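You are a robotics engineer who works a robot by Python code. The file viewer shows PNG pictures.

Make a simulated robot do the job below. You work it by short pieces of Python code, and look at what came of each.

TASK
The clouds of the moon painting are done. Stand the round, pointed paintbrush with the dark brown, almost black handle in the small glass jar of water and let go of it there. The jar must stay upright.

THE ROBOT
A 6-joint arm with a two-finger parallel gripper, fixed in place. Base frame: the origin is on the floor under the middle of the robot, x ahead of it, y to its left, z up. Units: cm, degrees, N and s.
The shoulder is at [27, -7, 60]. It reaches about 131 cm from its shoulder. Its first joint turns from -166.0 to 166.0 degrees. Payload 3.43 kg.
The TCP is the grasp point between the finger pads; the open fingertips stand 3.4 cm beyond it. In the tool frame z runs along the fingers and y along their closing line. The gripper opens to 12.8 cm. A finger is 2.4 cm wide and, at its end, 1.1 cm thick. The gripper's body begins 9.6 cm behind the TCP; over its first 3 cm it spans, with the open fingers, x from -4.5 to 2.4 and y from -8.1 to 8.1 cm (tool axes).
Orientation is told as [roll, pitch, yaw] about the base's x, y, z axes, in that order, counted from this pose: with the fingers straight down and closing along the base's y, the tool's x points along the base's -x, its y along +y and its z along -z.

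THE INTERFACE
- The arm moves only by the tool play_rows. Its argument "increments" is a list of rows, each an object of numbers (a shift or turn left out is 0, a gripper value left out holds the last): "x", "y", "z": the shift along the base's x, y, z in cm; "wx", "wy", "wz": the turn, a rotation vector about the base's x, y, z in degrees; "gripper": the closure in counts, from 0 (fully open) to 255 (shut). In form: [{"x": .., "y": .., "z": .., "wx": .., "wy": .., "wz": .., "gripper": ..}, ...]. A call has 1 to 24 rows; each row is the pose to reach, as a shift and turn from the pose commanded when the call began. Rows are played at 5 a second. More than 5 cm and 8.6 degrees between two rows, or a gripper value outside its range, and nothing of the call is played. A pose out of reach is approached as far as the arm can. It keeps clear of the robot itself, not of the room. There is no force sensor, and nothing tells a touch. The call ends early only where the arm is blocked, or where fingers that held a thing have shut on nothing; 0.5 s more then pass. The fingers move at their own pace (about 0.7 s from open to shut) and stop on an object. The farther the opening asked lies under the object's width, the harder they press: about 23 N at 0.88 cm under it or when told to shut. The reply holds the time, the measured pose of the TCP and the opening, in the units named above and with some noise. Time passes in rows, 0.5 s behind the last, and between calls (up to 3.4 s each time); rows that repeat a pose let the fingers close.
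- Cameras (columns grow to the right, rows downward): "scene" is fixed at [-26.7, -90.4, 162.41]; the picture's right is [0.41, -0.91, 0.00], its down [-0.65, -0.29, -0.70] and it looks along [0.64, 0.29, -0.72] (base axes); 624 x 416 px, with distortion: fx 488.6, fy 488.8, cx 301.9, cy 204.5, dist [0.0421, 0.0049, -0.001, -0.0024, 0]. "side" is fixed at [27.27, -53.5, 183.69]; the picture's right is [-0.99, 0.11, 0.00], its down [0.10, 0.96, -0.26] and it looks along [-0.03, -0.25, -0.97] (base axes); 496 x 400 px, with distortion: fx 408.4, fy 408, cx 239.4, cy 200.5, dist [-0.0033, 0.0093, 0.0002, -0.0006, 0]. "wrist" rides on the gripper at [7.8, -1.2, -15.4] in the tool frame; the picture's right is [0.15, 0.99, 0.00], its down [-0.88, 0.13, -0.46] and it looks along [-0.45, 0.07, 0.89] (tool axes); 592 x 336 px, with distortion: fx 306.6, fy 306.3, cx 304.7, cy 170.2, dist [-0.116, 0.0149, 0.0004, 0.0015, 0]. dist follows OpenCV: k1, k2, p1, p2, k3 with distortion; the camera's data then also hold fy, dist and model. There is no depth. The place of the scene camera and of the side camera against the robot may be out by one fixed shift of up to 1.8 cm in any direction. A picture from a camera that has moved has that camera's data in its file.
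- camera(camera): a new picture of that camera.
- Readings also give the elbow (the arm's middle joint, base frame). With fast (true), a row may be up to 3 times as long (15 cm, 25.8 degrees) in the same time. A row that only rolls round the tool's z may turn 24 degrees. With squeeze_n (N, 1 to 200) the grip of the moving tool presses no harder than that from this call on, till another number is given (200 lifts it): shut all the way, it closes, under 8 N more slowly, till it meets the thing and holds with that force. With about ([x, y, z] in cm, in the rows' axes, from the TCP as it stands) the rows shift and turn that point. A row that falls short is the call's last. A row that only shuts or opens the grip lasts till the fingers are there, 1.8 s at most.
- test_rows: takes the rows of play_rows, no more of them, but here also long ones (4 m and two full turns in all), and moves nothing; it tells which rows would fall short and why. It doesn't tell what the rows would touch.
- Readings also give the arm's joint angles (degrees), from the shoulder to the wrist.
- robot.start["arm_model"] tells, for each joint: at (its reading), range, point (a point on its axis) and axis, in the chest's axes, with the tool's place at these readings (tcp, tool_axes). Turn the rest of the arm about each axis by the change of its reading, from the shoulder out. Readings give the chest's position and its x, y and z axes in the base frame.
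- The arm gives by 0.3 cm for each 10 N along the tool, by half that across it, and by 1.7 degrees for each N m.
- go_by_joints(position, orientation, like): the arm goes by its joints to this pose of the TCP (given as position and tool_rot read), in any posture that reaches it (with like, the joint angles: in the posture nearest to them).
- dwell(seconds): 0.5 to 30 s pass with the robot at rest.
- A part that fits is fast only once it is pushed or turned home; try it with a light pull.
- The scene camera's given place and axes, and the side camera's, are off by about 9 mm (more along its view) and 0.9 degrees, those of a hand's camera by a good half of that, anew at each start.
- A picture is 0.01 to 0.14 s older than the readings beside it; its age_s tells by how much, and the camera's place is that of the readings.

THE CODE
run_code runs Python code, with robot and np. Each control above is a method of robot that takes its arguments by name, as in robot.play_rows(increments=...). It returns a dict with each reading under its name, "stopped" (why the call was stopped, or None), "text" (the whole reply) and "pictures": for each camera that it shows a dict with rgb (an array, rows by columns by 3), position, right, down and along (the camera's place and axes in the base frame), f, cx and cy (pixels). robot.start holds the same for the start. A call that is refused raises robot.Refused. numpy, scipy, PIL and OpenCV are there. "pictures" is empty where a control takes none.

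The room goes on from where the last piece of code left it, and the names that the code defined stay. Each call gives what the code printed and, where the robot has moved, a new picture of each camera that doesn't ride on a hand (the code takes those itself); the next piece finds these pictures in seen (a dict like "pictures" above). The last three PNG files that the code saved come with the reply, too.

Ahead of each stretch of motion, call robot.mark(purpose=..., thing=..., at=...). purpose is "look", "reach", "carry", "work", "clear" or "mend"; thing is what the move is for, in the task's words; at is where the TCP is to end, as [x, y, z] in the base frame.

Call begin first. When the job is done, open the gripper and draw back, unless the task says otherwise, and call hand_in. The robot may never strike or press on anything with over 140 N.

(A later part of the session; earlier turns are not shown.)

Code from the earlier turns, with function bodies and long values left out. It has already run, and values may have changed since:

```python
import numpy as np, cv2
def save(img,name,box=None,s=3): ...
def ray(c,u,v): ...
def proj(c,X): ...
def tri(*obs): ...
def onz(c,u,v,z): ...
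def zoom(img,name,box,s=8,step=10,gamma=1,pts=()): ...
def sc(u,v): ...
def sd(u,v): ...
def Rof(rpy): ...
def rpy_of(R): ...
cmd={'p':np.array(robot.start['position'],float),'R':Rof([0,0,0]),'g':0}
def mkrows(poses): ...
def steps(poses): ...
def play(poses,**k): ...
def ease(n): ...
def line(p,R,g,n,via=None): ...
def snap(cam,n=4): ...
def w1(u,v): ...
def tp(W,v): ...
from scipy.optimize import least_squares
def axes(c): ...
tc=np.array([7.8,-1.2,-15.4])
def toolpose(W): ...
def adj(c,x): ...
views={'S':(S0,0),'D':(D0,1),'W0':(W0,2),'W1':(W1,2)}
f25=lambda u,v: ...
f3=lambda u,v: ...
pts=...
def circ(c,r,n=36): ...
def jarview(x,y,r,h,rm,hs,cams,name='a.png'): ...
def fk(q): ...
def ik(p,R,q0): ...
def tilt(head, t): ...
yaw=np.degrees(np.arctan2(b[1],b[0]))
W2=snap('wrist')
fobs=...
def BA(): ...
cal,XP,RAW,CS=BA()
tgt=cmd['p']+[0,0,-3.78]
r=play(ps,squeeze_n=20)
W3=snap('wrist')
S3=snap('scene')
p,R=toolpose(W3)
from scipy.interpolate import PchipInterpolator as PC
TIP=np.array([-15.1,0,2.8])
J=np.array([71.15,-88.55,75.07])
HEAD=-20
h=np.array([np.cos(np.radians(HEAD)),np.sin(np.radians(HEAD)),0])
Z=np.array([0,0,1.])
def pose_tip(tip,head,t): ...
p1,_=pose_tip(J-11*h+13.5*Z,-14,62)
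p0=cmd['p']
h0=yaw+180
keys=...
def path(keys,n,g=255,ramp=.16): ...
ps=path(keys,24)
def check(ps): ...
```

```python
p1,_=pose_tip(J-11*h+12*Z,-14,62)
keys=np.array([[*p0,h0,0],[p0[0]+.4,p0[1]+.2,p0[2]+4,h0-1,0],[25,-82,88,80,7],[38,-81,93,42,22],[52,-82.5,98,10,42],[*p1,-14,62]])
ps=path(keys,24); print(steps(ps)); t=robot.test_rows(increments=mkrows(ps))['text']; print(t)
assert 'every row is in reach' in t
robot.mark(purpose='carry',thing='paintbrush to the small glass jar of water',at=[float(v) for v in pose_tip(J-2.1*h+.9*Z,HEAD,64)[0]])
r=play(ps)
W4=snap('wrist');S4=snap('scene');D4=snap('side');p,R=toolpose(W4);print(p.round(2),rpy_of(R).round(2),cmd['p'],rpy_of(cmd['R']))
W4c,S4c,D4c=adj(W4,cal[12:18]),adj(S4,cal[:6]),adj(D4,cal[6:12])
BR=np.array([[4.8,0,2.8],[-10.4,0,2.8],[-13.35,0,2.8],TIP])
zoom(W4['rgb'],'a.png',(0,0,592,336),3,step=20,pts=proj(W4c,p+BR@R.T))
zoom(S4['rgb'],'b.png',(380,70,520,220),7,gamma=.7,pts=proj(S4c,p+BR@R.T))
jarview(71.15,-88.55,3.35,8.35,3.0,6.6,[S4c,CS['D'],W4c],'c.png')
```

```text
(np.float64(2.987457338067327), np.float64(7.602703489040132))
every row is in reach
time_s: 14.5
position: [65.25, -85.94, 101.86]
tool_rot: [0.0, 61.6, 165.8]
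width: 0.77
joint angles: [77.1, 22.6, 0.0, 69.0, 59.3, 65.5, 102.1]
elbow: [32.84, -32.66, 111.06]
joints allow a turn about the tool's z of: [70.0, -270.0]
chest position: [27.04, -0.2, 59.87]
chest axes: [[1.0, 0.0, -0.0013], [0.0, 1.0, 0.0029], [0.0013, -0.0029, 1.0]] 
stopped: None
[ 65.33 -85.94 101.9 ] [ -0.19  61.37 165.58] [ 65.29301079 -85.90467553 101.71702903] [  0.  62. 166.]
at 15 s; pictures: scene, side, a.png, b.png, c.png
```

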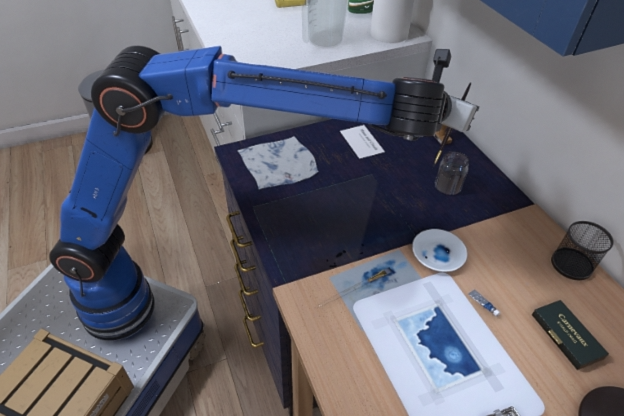

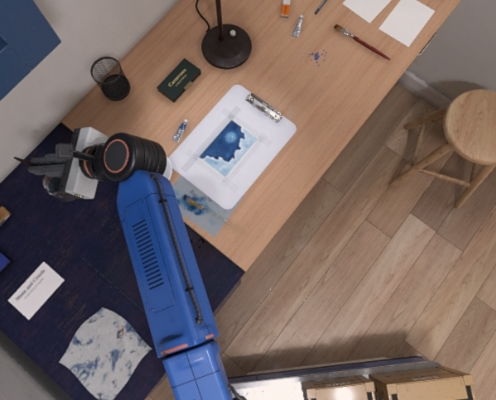

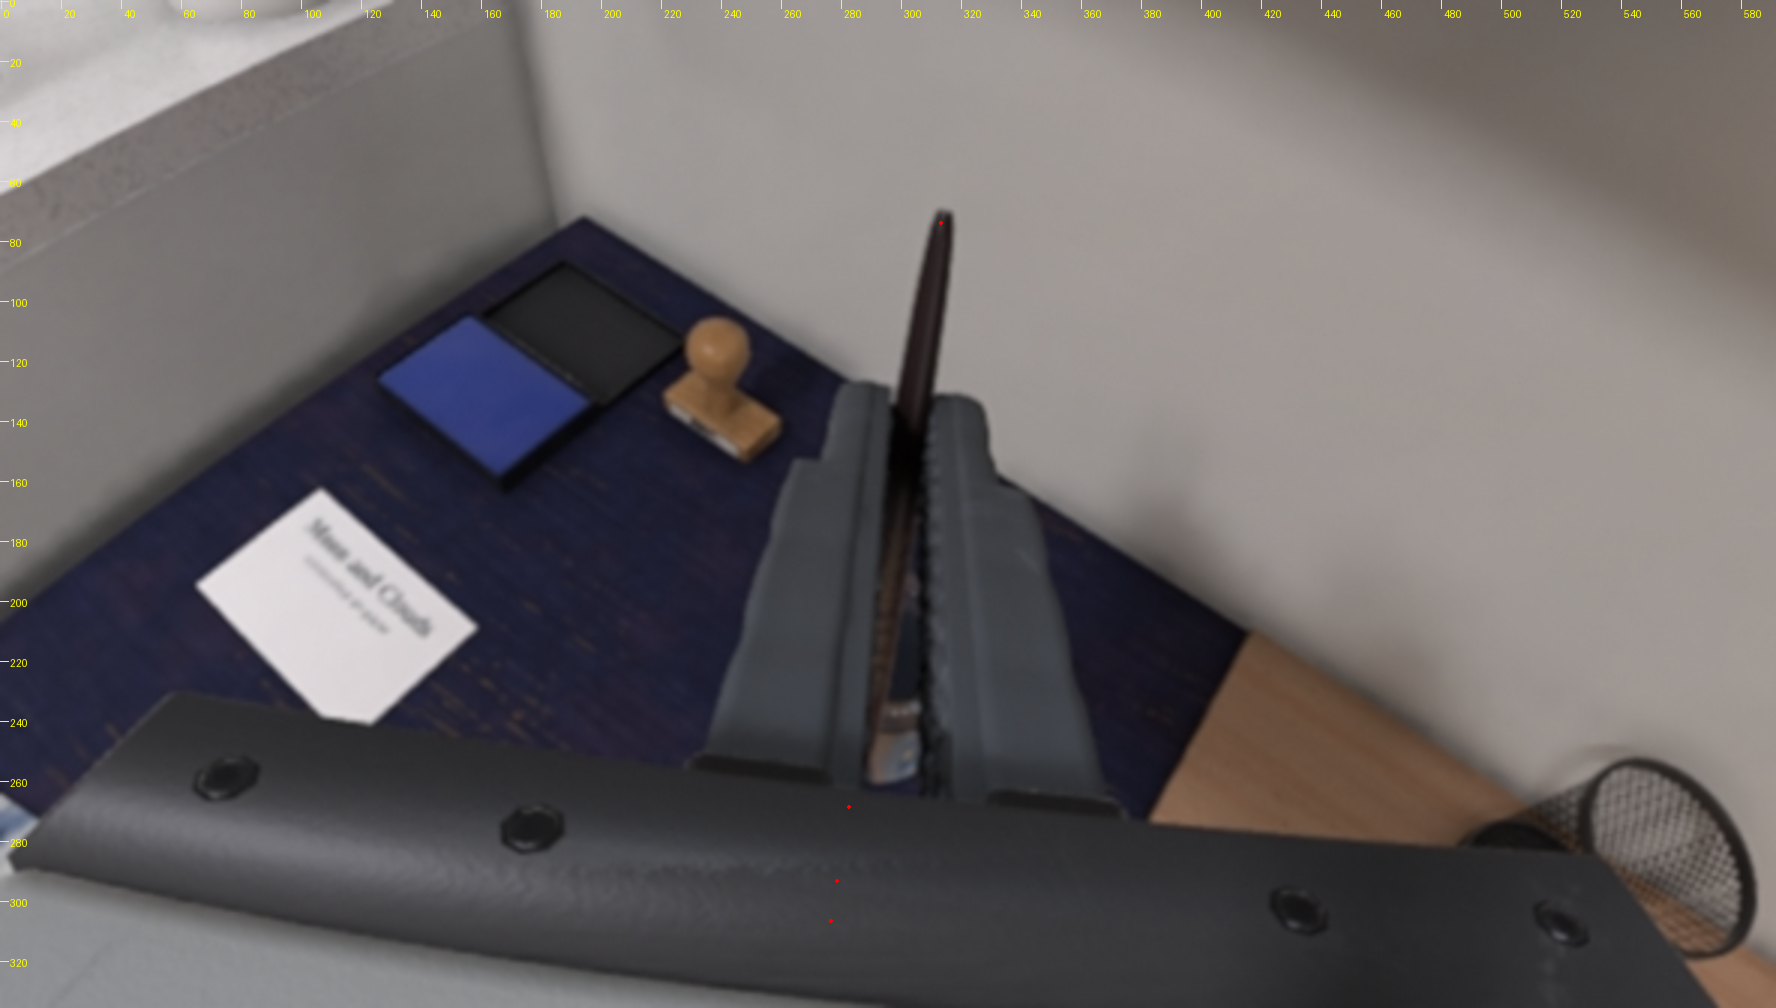

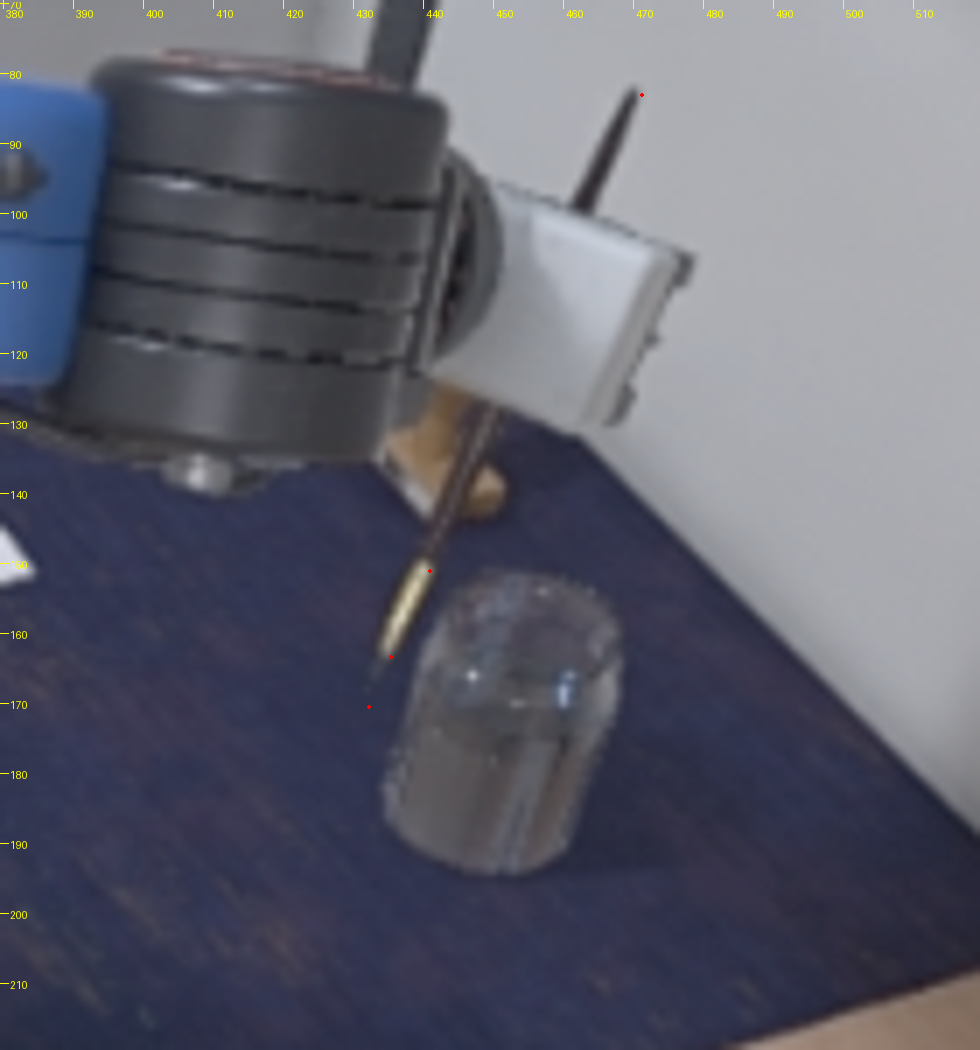

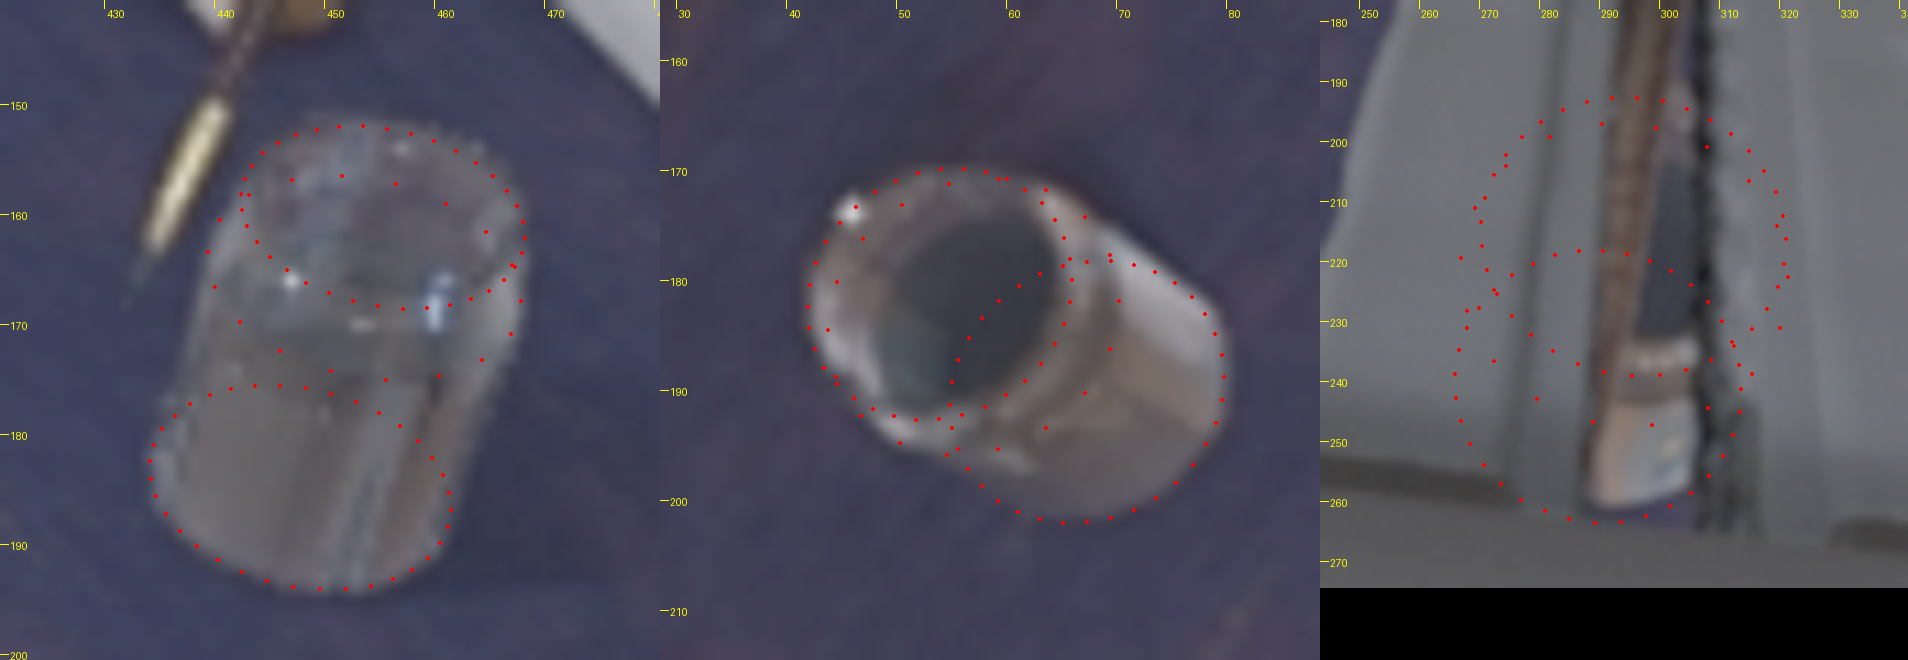

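```python
views['W4']=(W4,2)
for k,uv in dict(dbc=f3(1251,631),c1=f3(479,627),c3=f3(194,584),c4=f3(320,486)).items(): pts[k][1]['W4']=uv
pts['_cb']=('desk',{'S':f25(1068,240),'W4':f3(583,215)})
fobs+=[('S','W4',[4.95,0,2.8],(470.3,82),.7,0),('S','W4',[-10.3,0,2.8],(440.4,149.8),.7,0),('S','W4',[-13.3,0,2.8],(434.3,163.3),.7,0)]
cal,XP,RAW,CS=BA()
p,R=toolpose(RAW['W4'])
S4c,D4c=adj(S4,cal[:6]),adj(D4,cal[6:12])
print('jar top',tri((CS['S'],455,159.7),(CS['D'],53.5,181.2),(CS['W4'],296,214.5)),tri((CS['S'],455,159.7),(CS['D'],53.5,181.2)))
print('bottom',onz(CS['S'],447.7,185,75.25),onz(CS['D'],67,189.2,75.25))
zoom(D4['rgb'],'a.png',(0,120,110,215),8,gamma=.6,pts=proj(D4c,p+BR@R.T))
jarview(71.2,-88.5,3.35,8.4,3.05,6.6,[S4c,CS['D'],CS['W4']],'c.png')
```

```text
res paper1 S [-0.6  1.5]
 res paper2 D [-1.  -0.5]
 res _pc2 W1 [-1.2  0.1]
 fres W0 [1.2, 6.4, 3.4] [-0.2 -1.1]
cams [[ 0.94  0.08  2.31 -0.51  0.54  0.24]
 [-0.29  0.23  2.04 -0.54 -0.35  0.24]
 [ 0.38 -0.04  0.34 -0.21 -0.29 -0.12]] desk [74.91  0.37  0.05] [0.18 0.14 0.03]
[[-0.   -0.02 -0.02  0.08 -0.05  0.04]
 [-0.01  0.01  0.02 -0.07  0.04  0.02]
 [ 0.04 -0.01  0.02  0.12  0.    0.07]
 [-0.   -0.01 -0.04 -0.13 -0.05 -0.04]]
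end [ 16.95 -79.97  75.66] [0.09 0.09 0.24]
fer0 [ 20.82 -94.68  75.76] [0.11 0.14 0.22]
fer1 [ 21.6  -97.54  75.74] [0.14 0.15 0.27]
jar top (array([ 71.25, -88.65,  83.49]), [0.06, 0.26, 0.27]) (array([ 71.54, -88.77,  83.32]), [0.09, 0.09])
bottom [ 71.11 -88.81  75.25] [ 71.54 -89.04  75.25]
at 15 s; pictures: a.png, c.png
```

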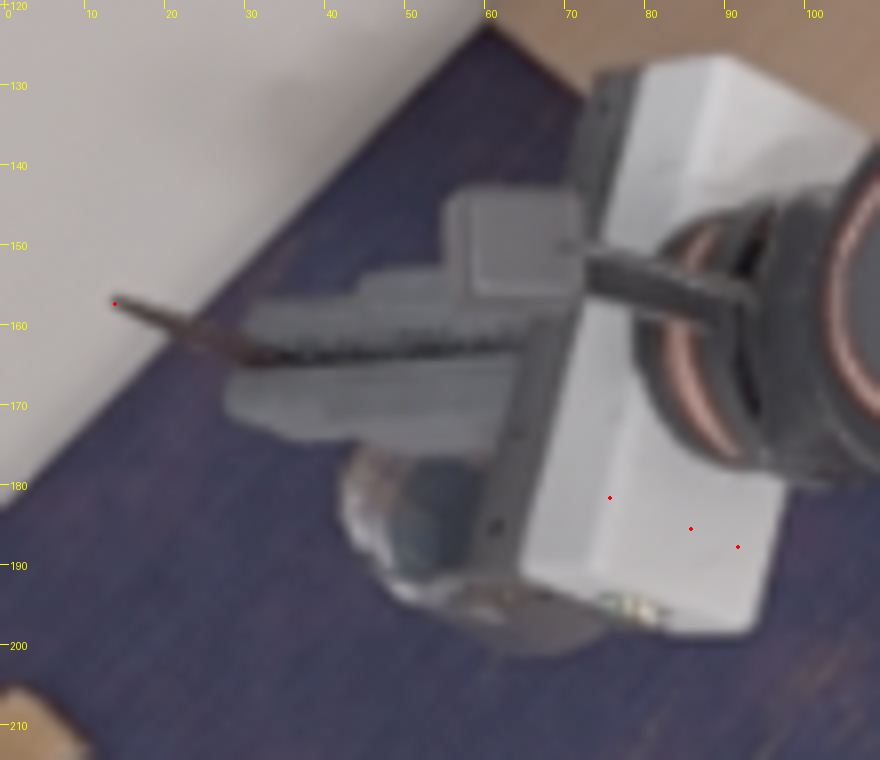

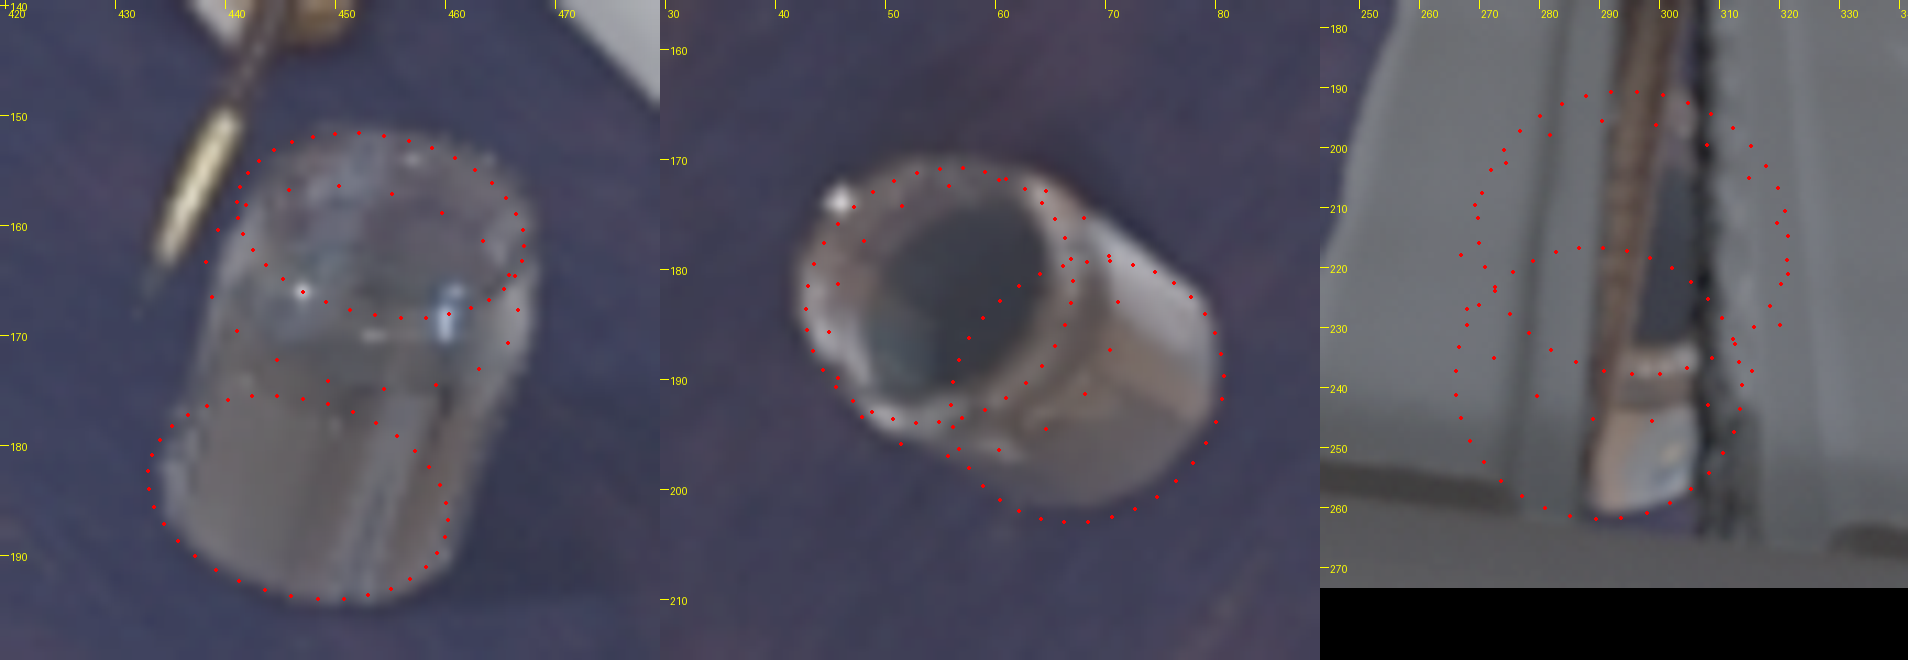

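```python
J=np.array([71.35,-88.8,75.0])
kk=[[*cmd['p'],-14,62]]
for a,z,hd,t in((-5,12,-18,65),(-1.2,11.2,-19.7,66),(.3,8.8,-20,66.3),(-.6,4.8,-20,66.3),(-1.9,.9,-20,66.3)):
    kk.append([*pose_tip(J+a*h+z*Z,hd,t)[0],hd,t])
ps=path(np.array(kk),18,ramp=.3);print(steps(ps))
for p_,R_,g in ps:
    T=p_+R_@TIP-J; ax=R_[:,0]; C=T+ax*(8.45-T[2])/ax[2]; print('tip',(T@h).round(1),T[2].round(1),'at rim',(C@h).round(1) if T[2]<8.45 else '')
t=robot.test_rows(increments=mkrows(ps))['text']; assert 'every row is in reach' in t
robot.mark(purpose='carry',thing='paintbrush into the small glass jar of water',at=[float(v) for v in ps[-1][0]])
r=play(ps)
W5=snap('wrist');S5=snap('scene');D5=snap('side');p,R=toolpose(W5);print(p.round(2),rpy_of(R).round(2),'tip',(p+R@TIP).round(2))
W5c,S5c,D5c=adj(W5,cal[12:18]),adj(S5,cal[:6]),adj(D5,cal[6:12])
zoom(W5['rgb'],'a.png',(0,0,592,336),2,step=20,pts=proj(W5c,p+BR@R.T))
zoom(S5['rgb'],'b.png',(400,90,520,220),7,gamma=.7,pts=proj(S5c,p+BR@R.T))
zoom(D5['rgb'],'c.png',(0,130,110,225),8,gamma=.6,pts=proj(D5c,p+BR@R.T))
```

```text
(np.float64(1.6613177397508703), np.float64(1.212279380543807))
tip -11.1 12.1 at rim 
tip -10.6 12.1 at rim 
tip -9.9 12.1 at rim 
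tip -8.8 12.1 at rim 
tip -7.3 12.1 at rim 
tip -5.6 12.0 at rim 
tip -3.9 11.9 at rim 
tip -2.2 11.6 at rim 
tip -0.7 10.8 at rim 
tip 0.2 9.4 at rim 
tip 0.2 7.7 at rim 0.5
tip -0.2 6.1 at rim 0.8
tip -0.7 4.5 at rim 1.0
tip -1.1 3.2 at rim 1.2
tip -1.4 2.2 at rim 1.3
tip -1.7 1.5 at rim 1.4
tip -1.8 1.0 at rim 1.4
tip -1.9 0.9 at rim 1.4
time_s: 19.1
position: [72.8, -89.45, 90.94]
tool_rot: [-0.3, 66.0, 159.7]
width: 0.77
joint angles: [72.0, 26.6, 0.0, 77.5, 70.5, 49.8, 91.3]
elbow: [36.28, -35.05, 109.07]
joints allow a turn about the tool's z of: [80.0, -260.0]
chest position: [27.04, -0.2, 59.87]
chest axes: [[1.0, 0.0, -0.0014], [0.0, 1.0, 0.003], [0.0014, -0.003, 1.0]] 
stopped: None
[ 72.77 -89.46  90.84] [ -0.37  66.06 159.61] tip [ 69.43 -88.2   75.9 ]
at 19 s; pictures: scene, side, a.png, b.png, c.png
```

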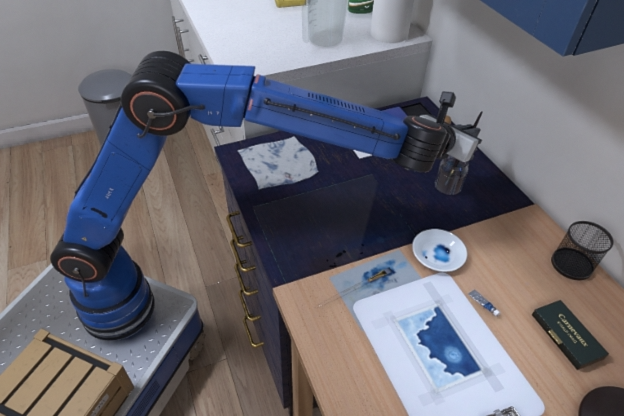

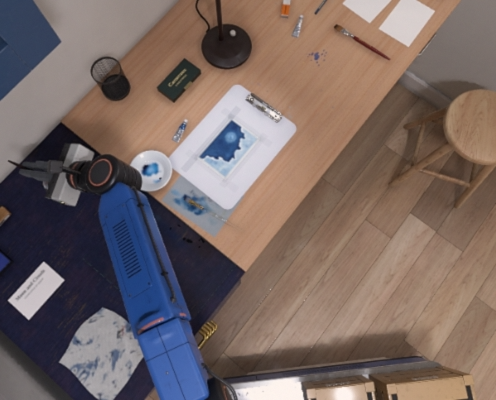

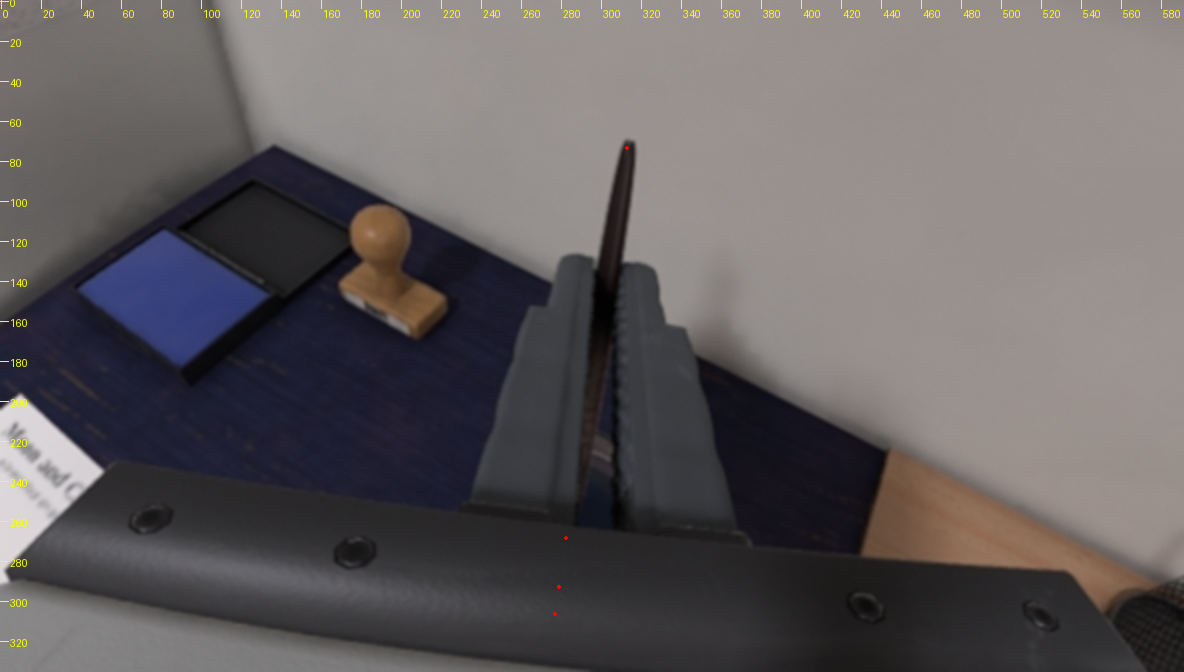

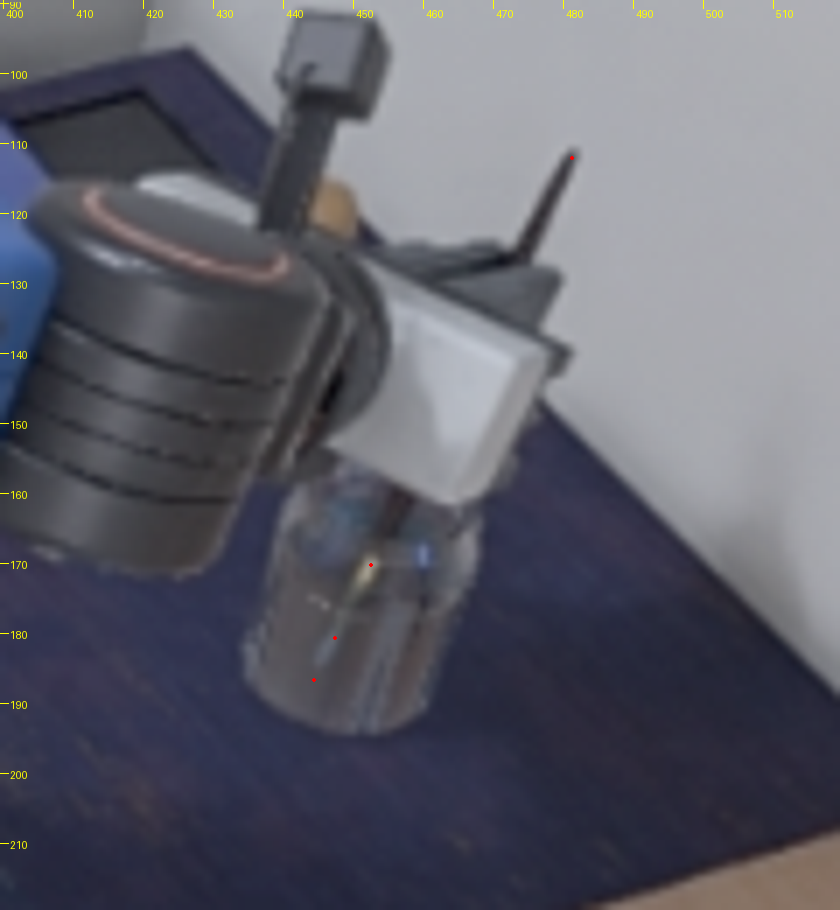

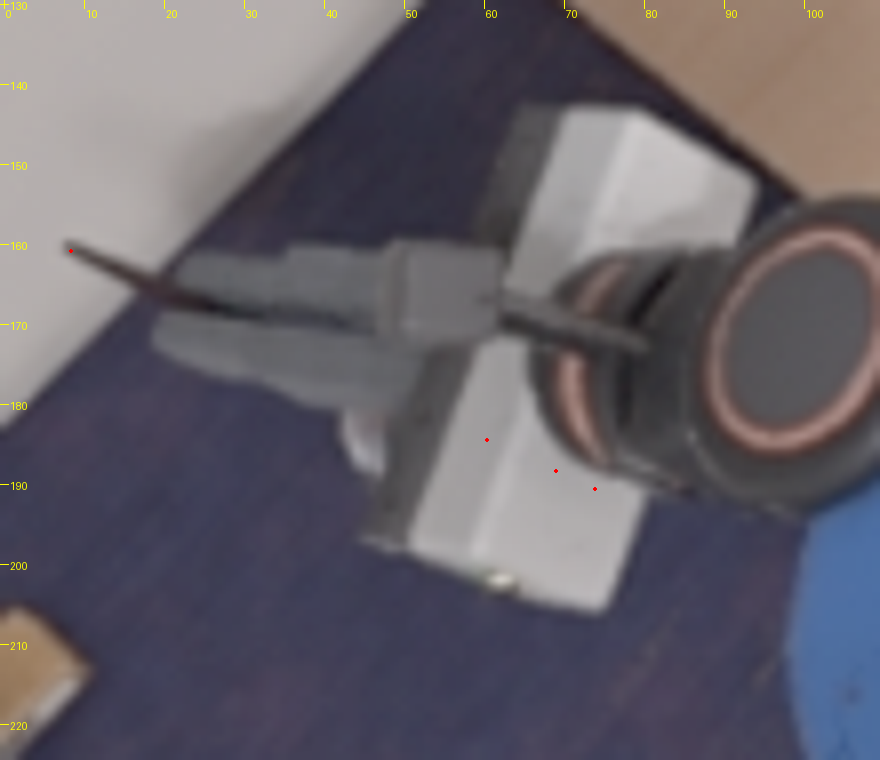

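```python
back=cmd['p']-20*cmd['R'][:,2]+np.array([0,9,2.])
robot.mark(purpose='clear',thing='paintbrush standing in the jar',at=[float(v) for v in back])
ps=[(cmd['p'],cmd['R'],180)]+[(a,B,180*(1-s)) for (a,B,_),s in zip(line(back,cmd['R'],0,12,via=cmd['p']-11*cmd['R'][:,2]),ease(12))]
print(steps(ps)); t=robot.test_rows(increments=mkrows(ps))['text']; assert 'every row is in reach' in t
r=play(ps)
W6=snap('wrist');S6=snap('scene');D6=snap('side')
zoom(W6['rgb'],'a.png',(0,0,592,336),3,step=20,gamma=.7)
zoom(S6['rgb'],'b.png',(400,90,520,220),7,gamma=.7)
jarview(71.35,-88.8,3.3,8.4,3.0,6.6,[adj(S6,cal[:6]),adj(D6,cal[6:12]),adj(W6,cal[12:18])],'c.png')
```

```text
(np.float64(3.1775644723445584), np.float64(5.078520585372777e-15))
time_s: 22.5
position: [55.37, -73.83, 101.09]
tool_rot: [-0.5, 65.9, 159.1]
width: 12.57
joint angles: [83.4, 5.9, 0.0, 95.1, 68.6, 61.1, 90.5]
elbow: [27.91, -17.27, 116.53]
joints allow a turn about the tool's z of: [80.0, -260.0]
chest position: [27.03, -0.15, 59.88]
chest axes: [[1.0, 0.0, -0.0012], [0.0, 1.0, 0.0021], [0.0012, -0.0021, 1.0]] 
stopped: None
at 23 s; pictures: scene, side, a.png, b.png, c.png
```

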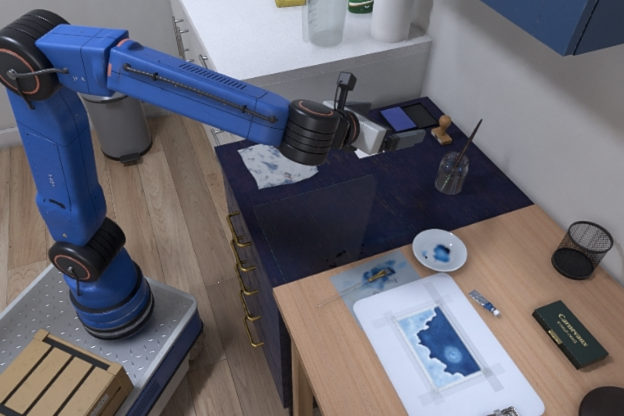

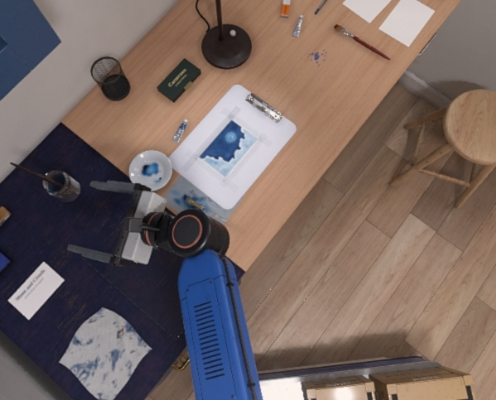

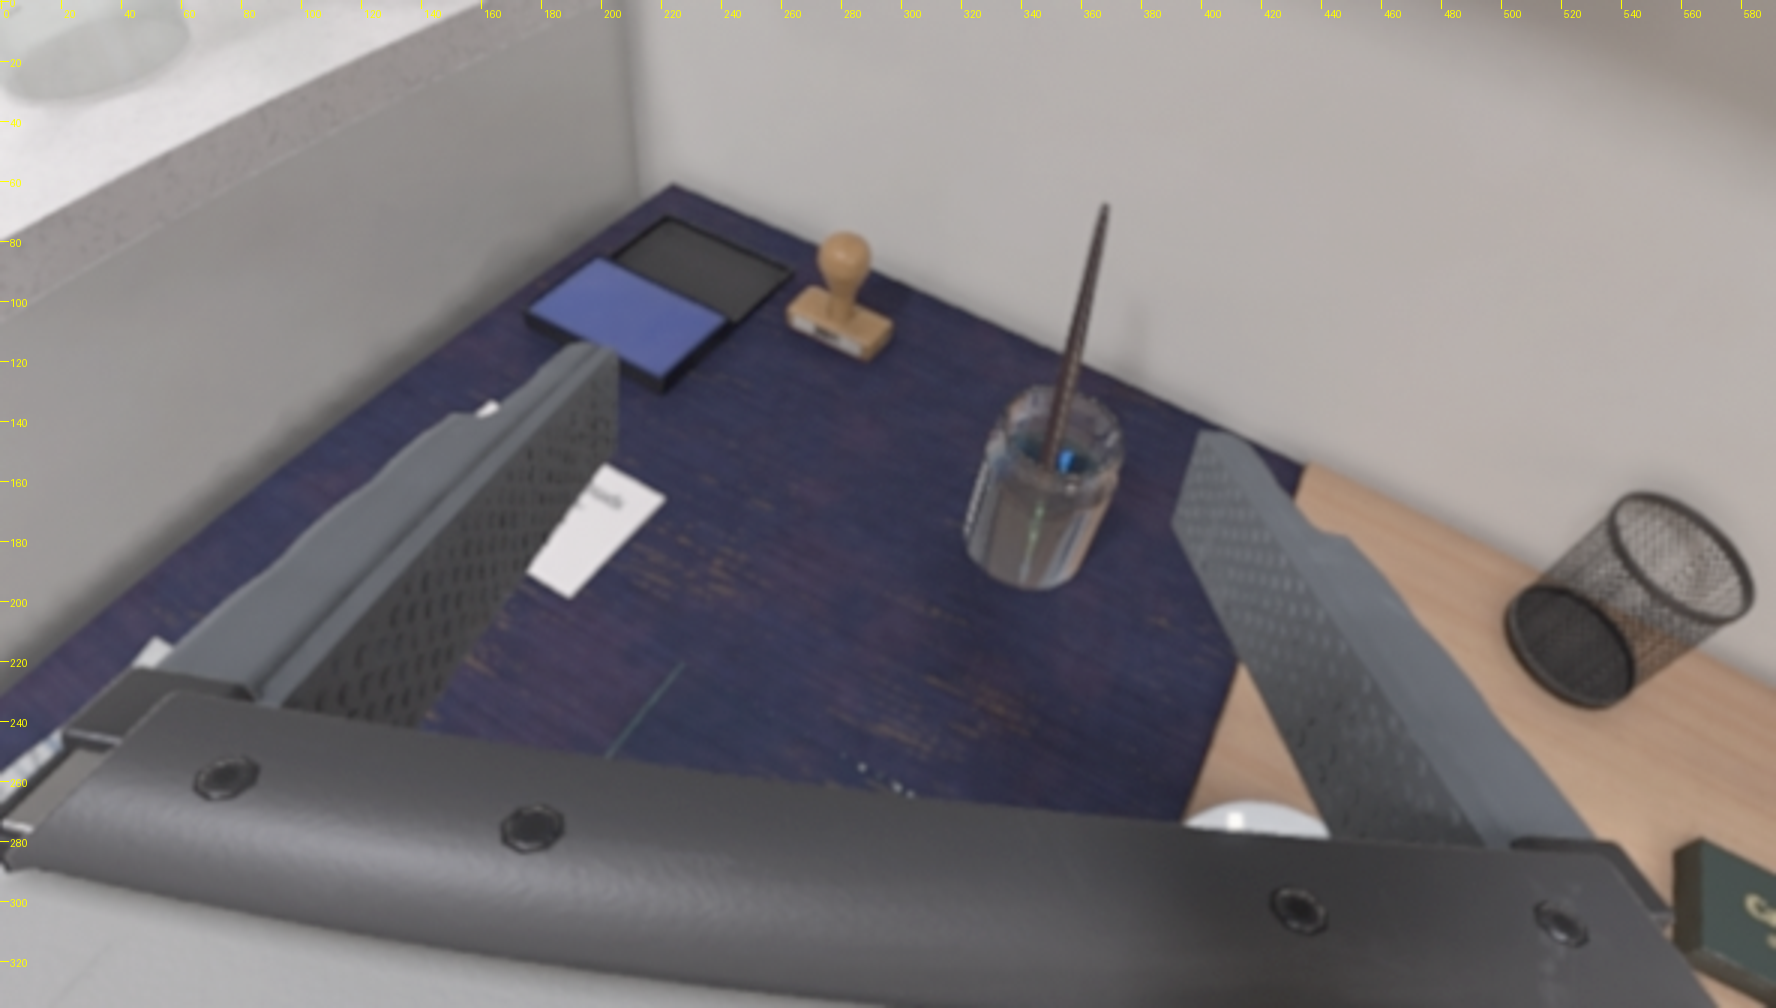

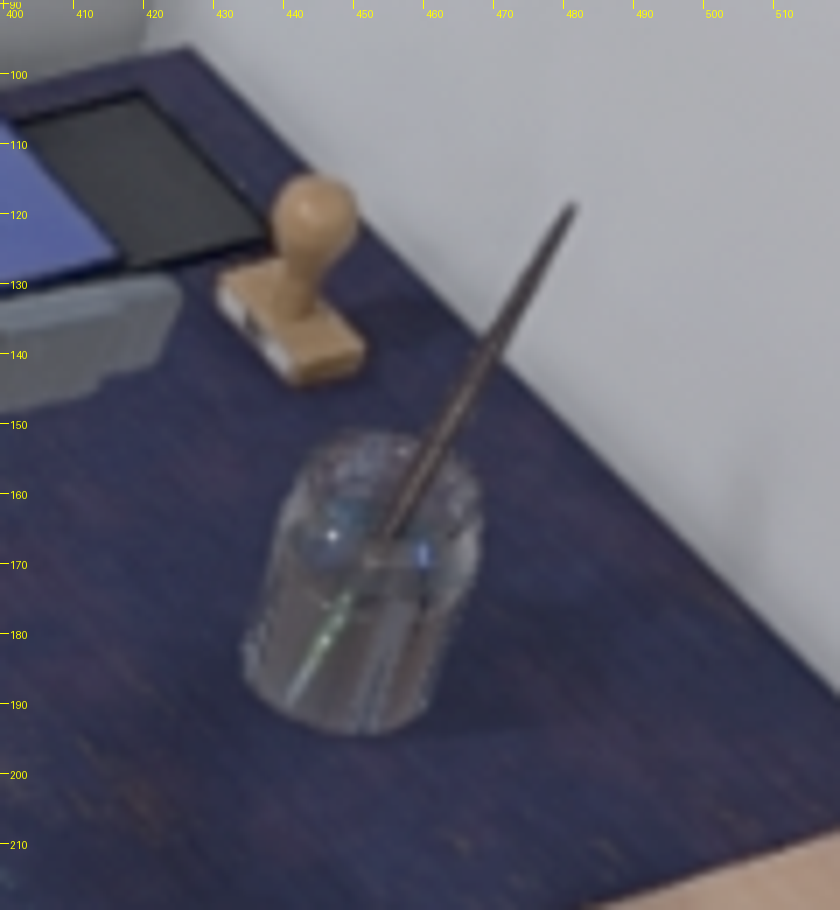

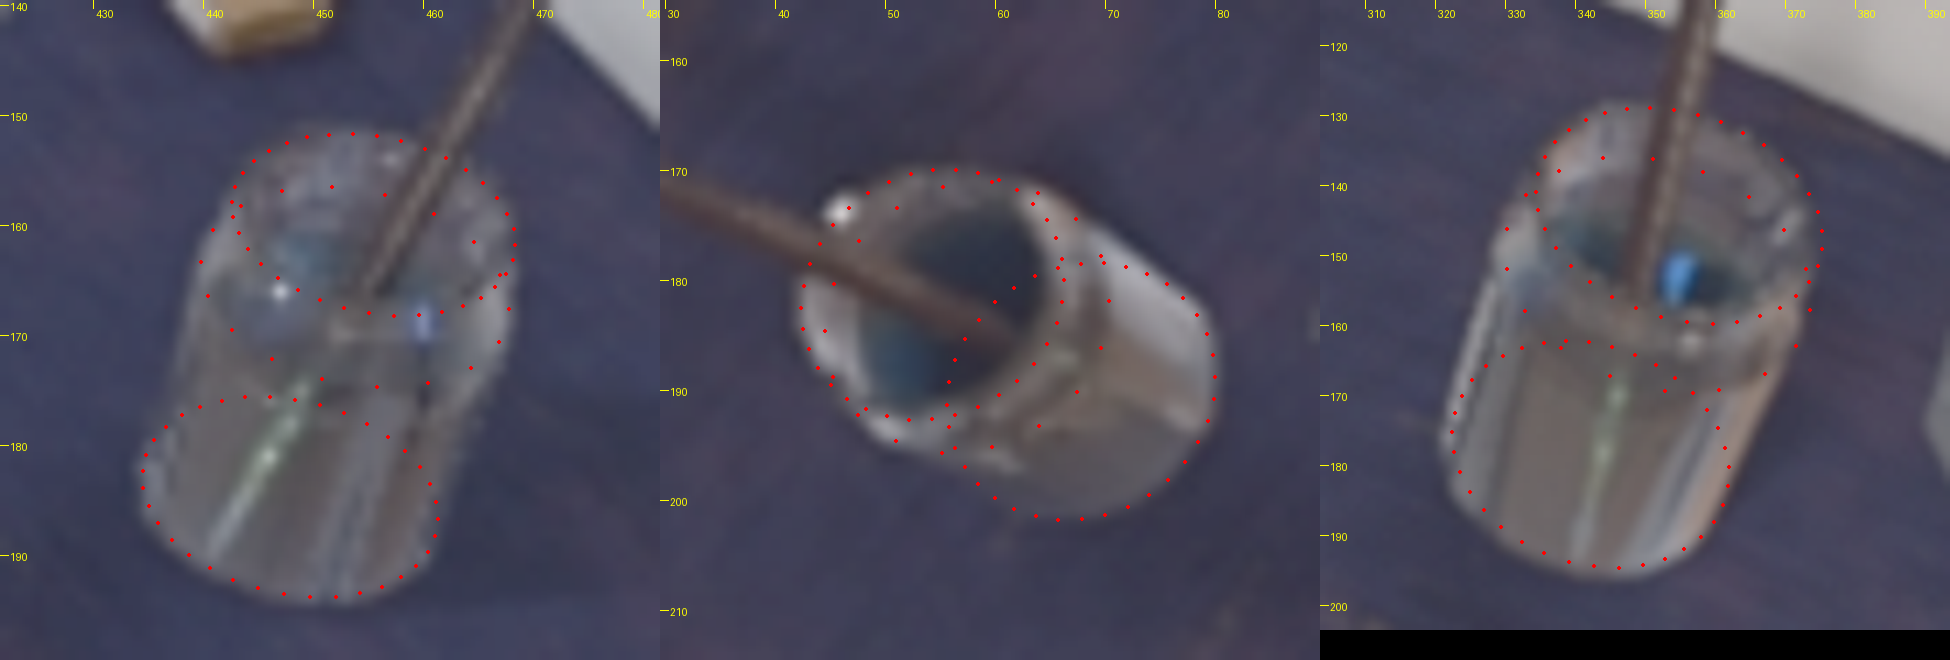

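Request:
hand_in()

```text
Handed in.
```

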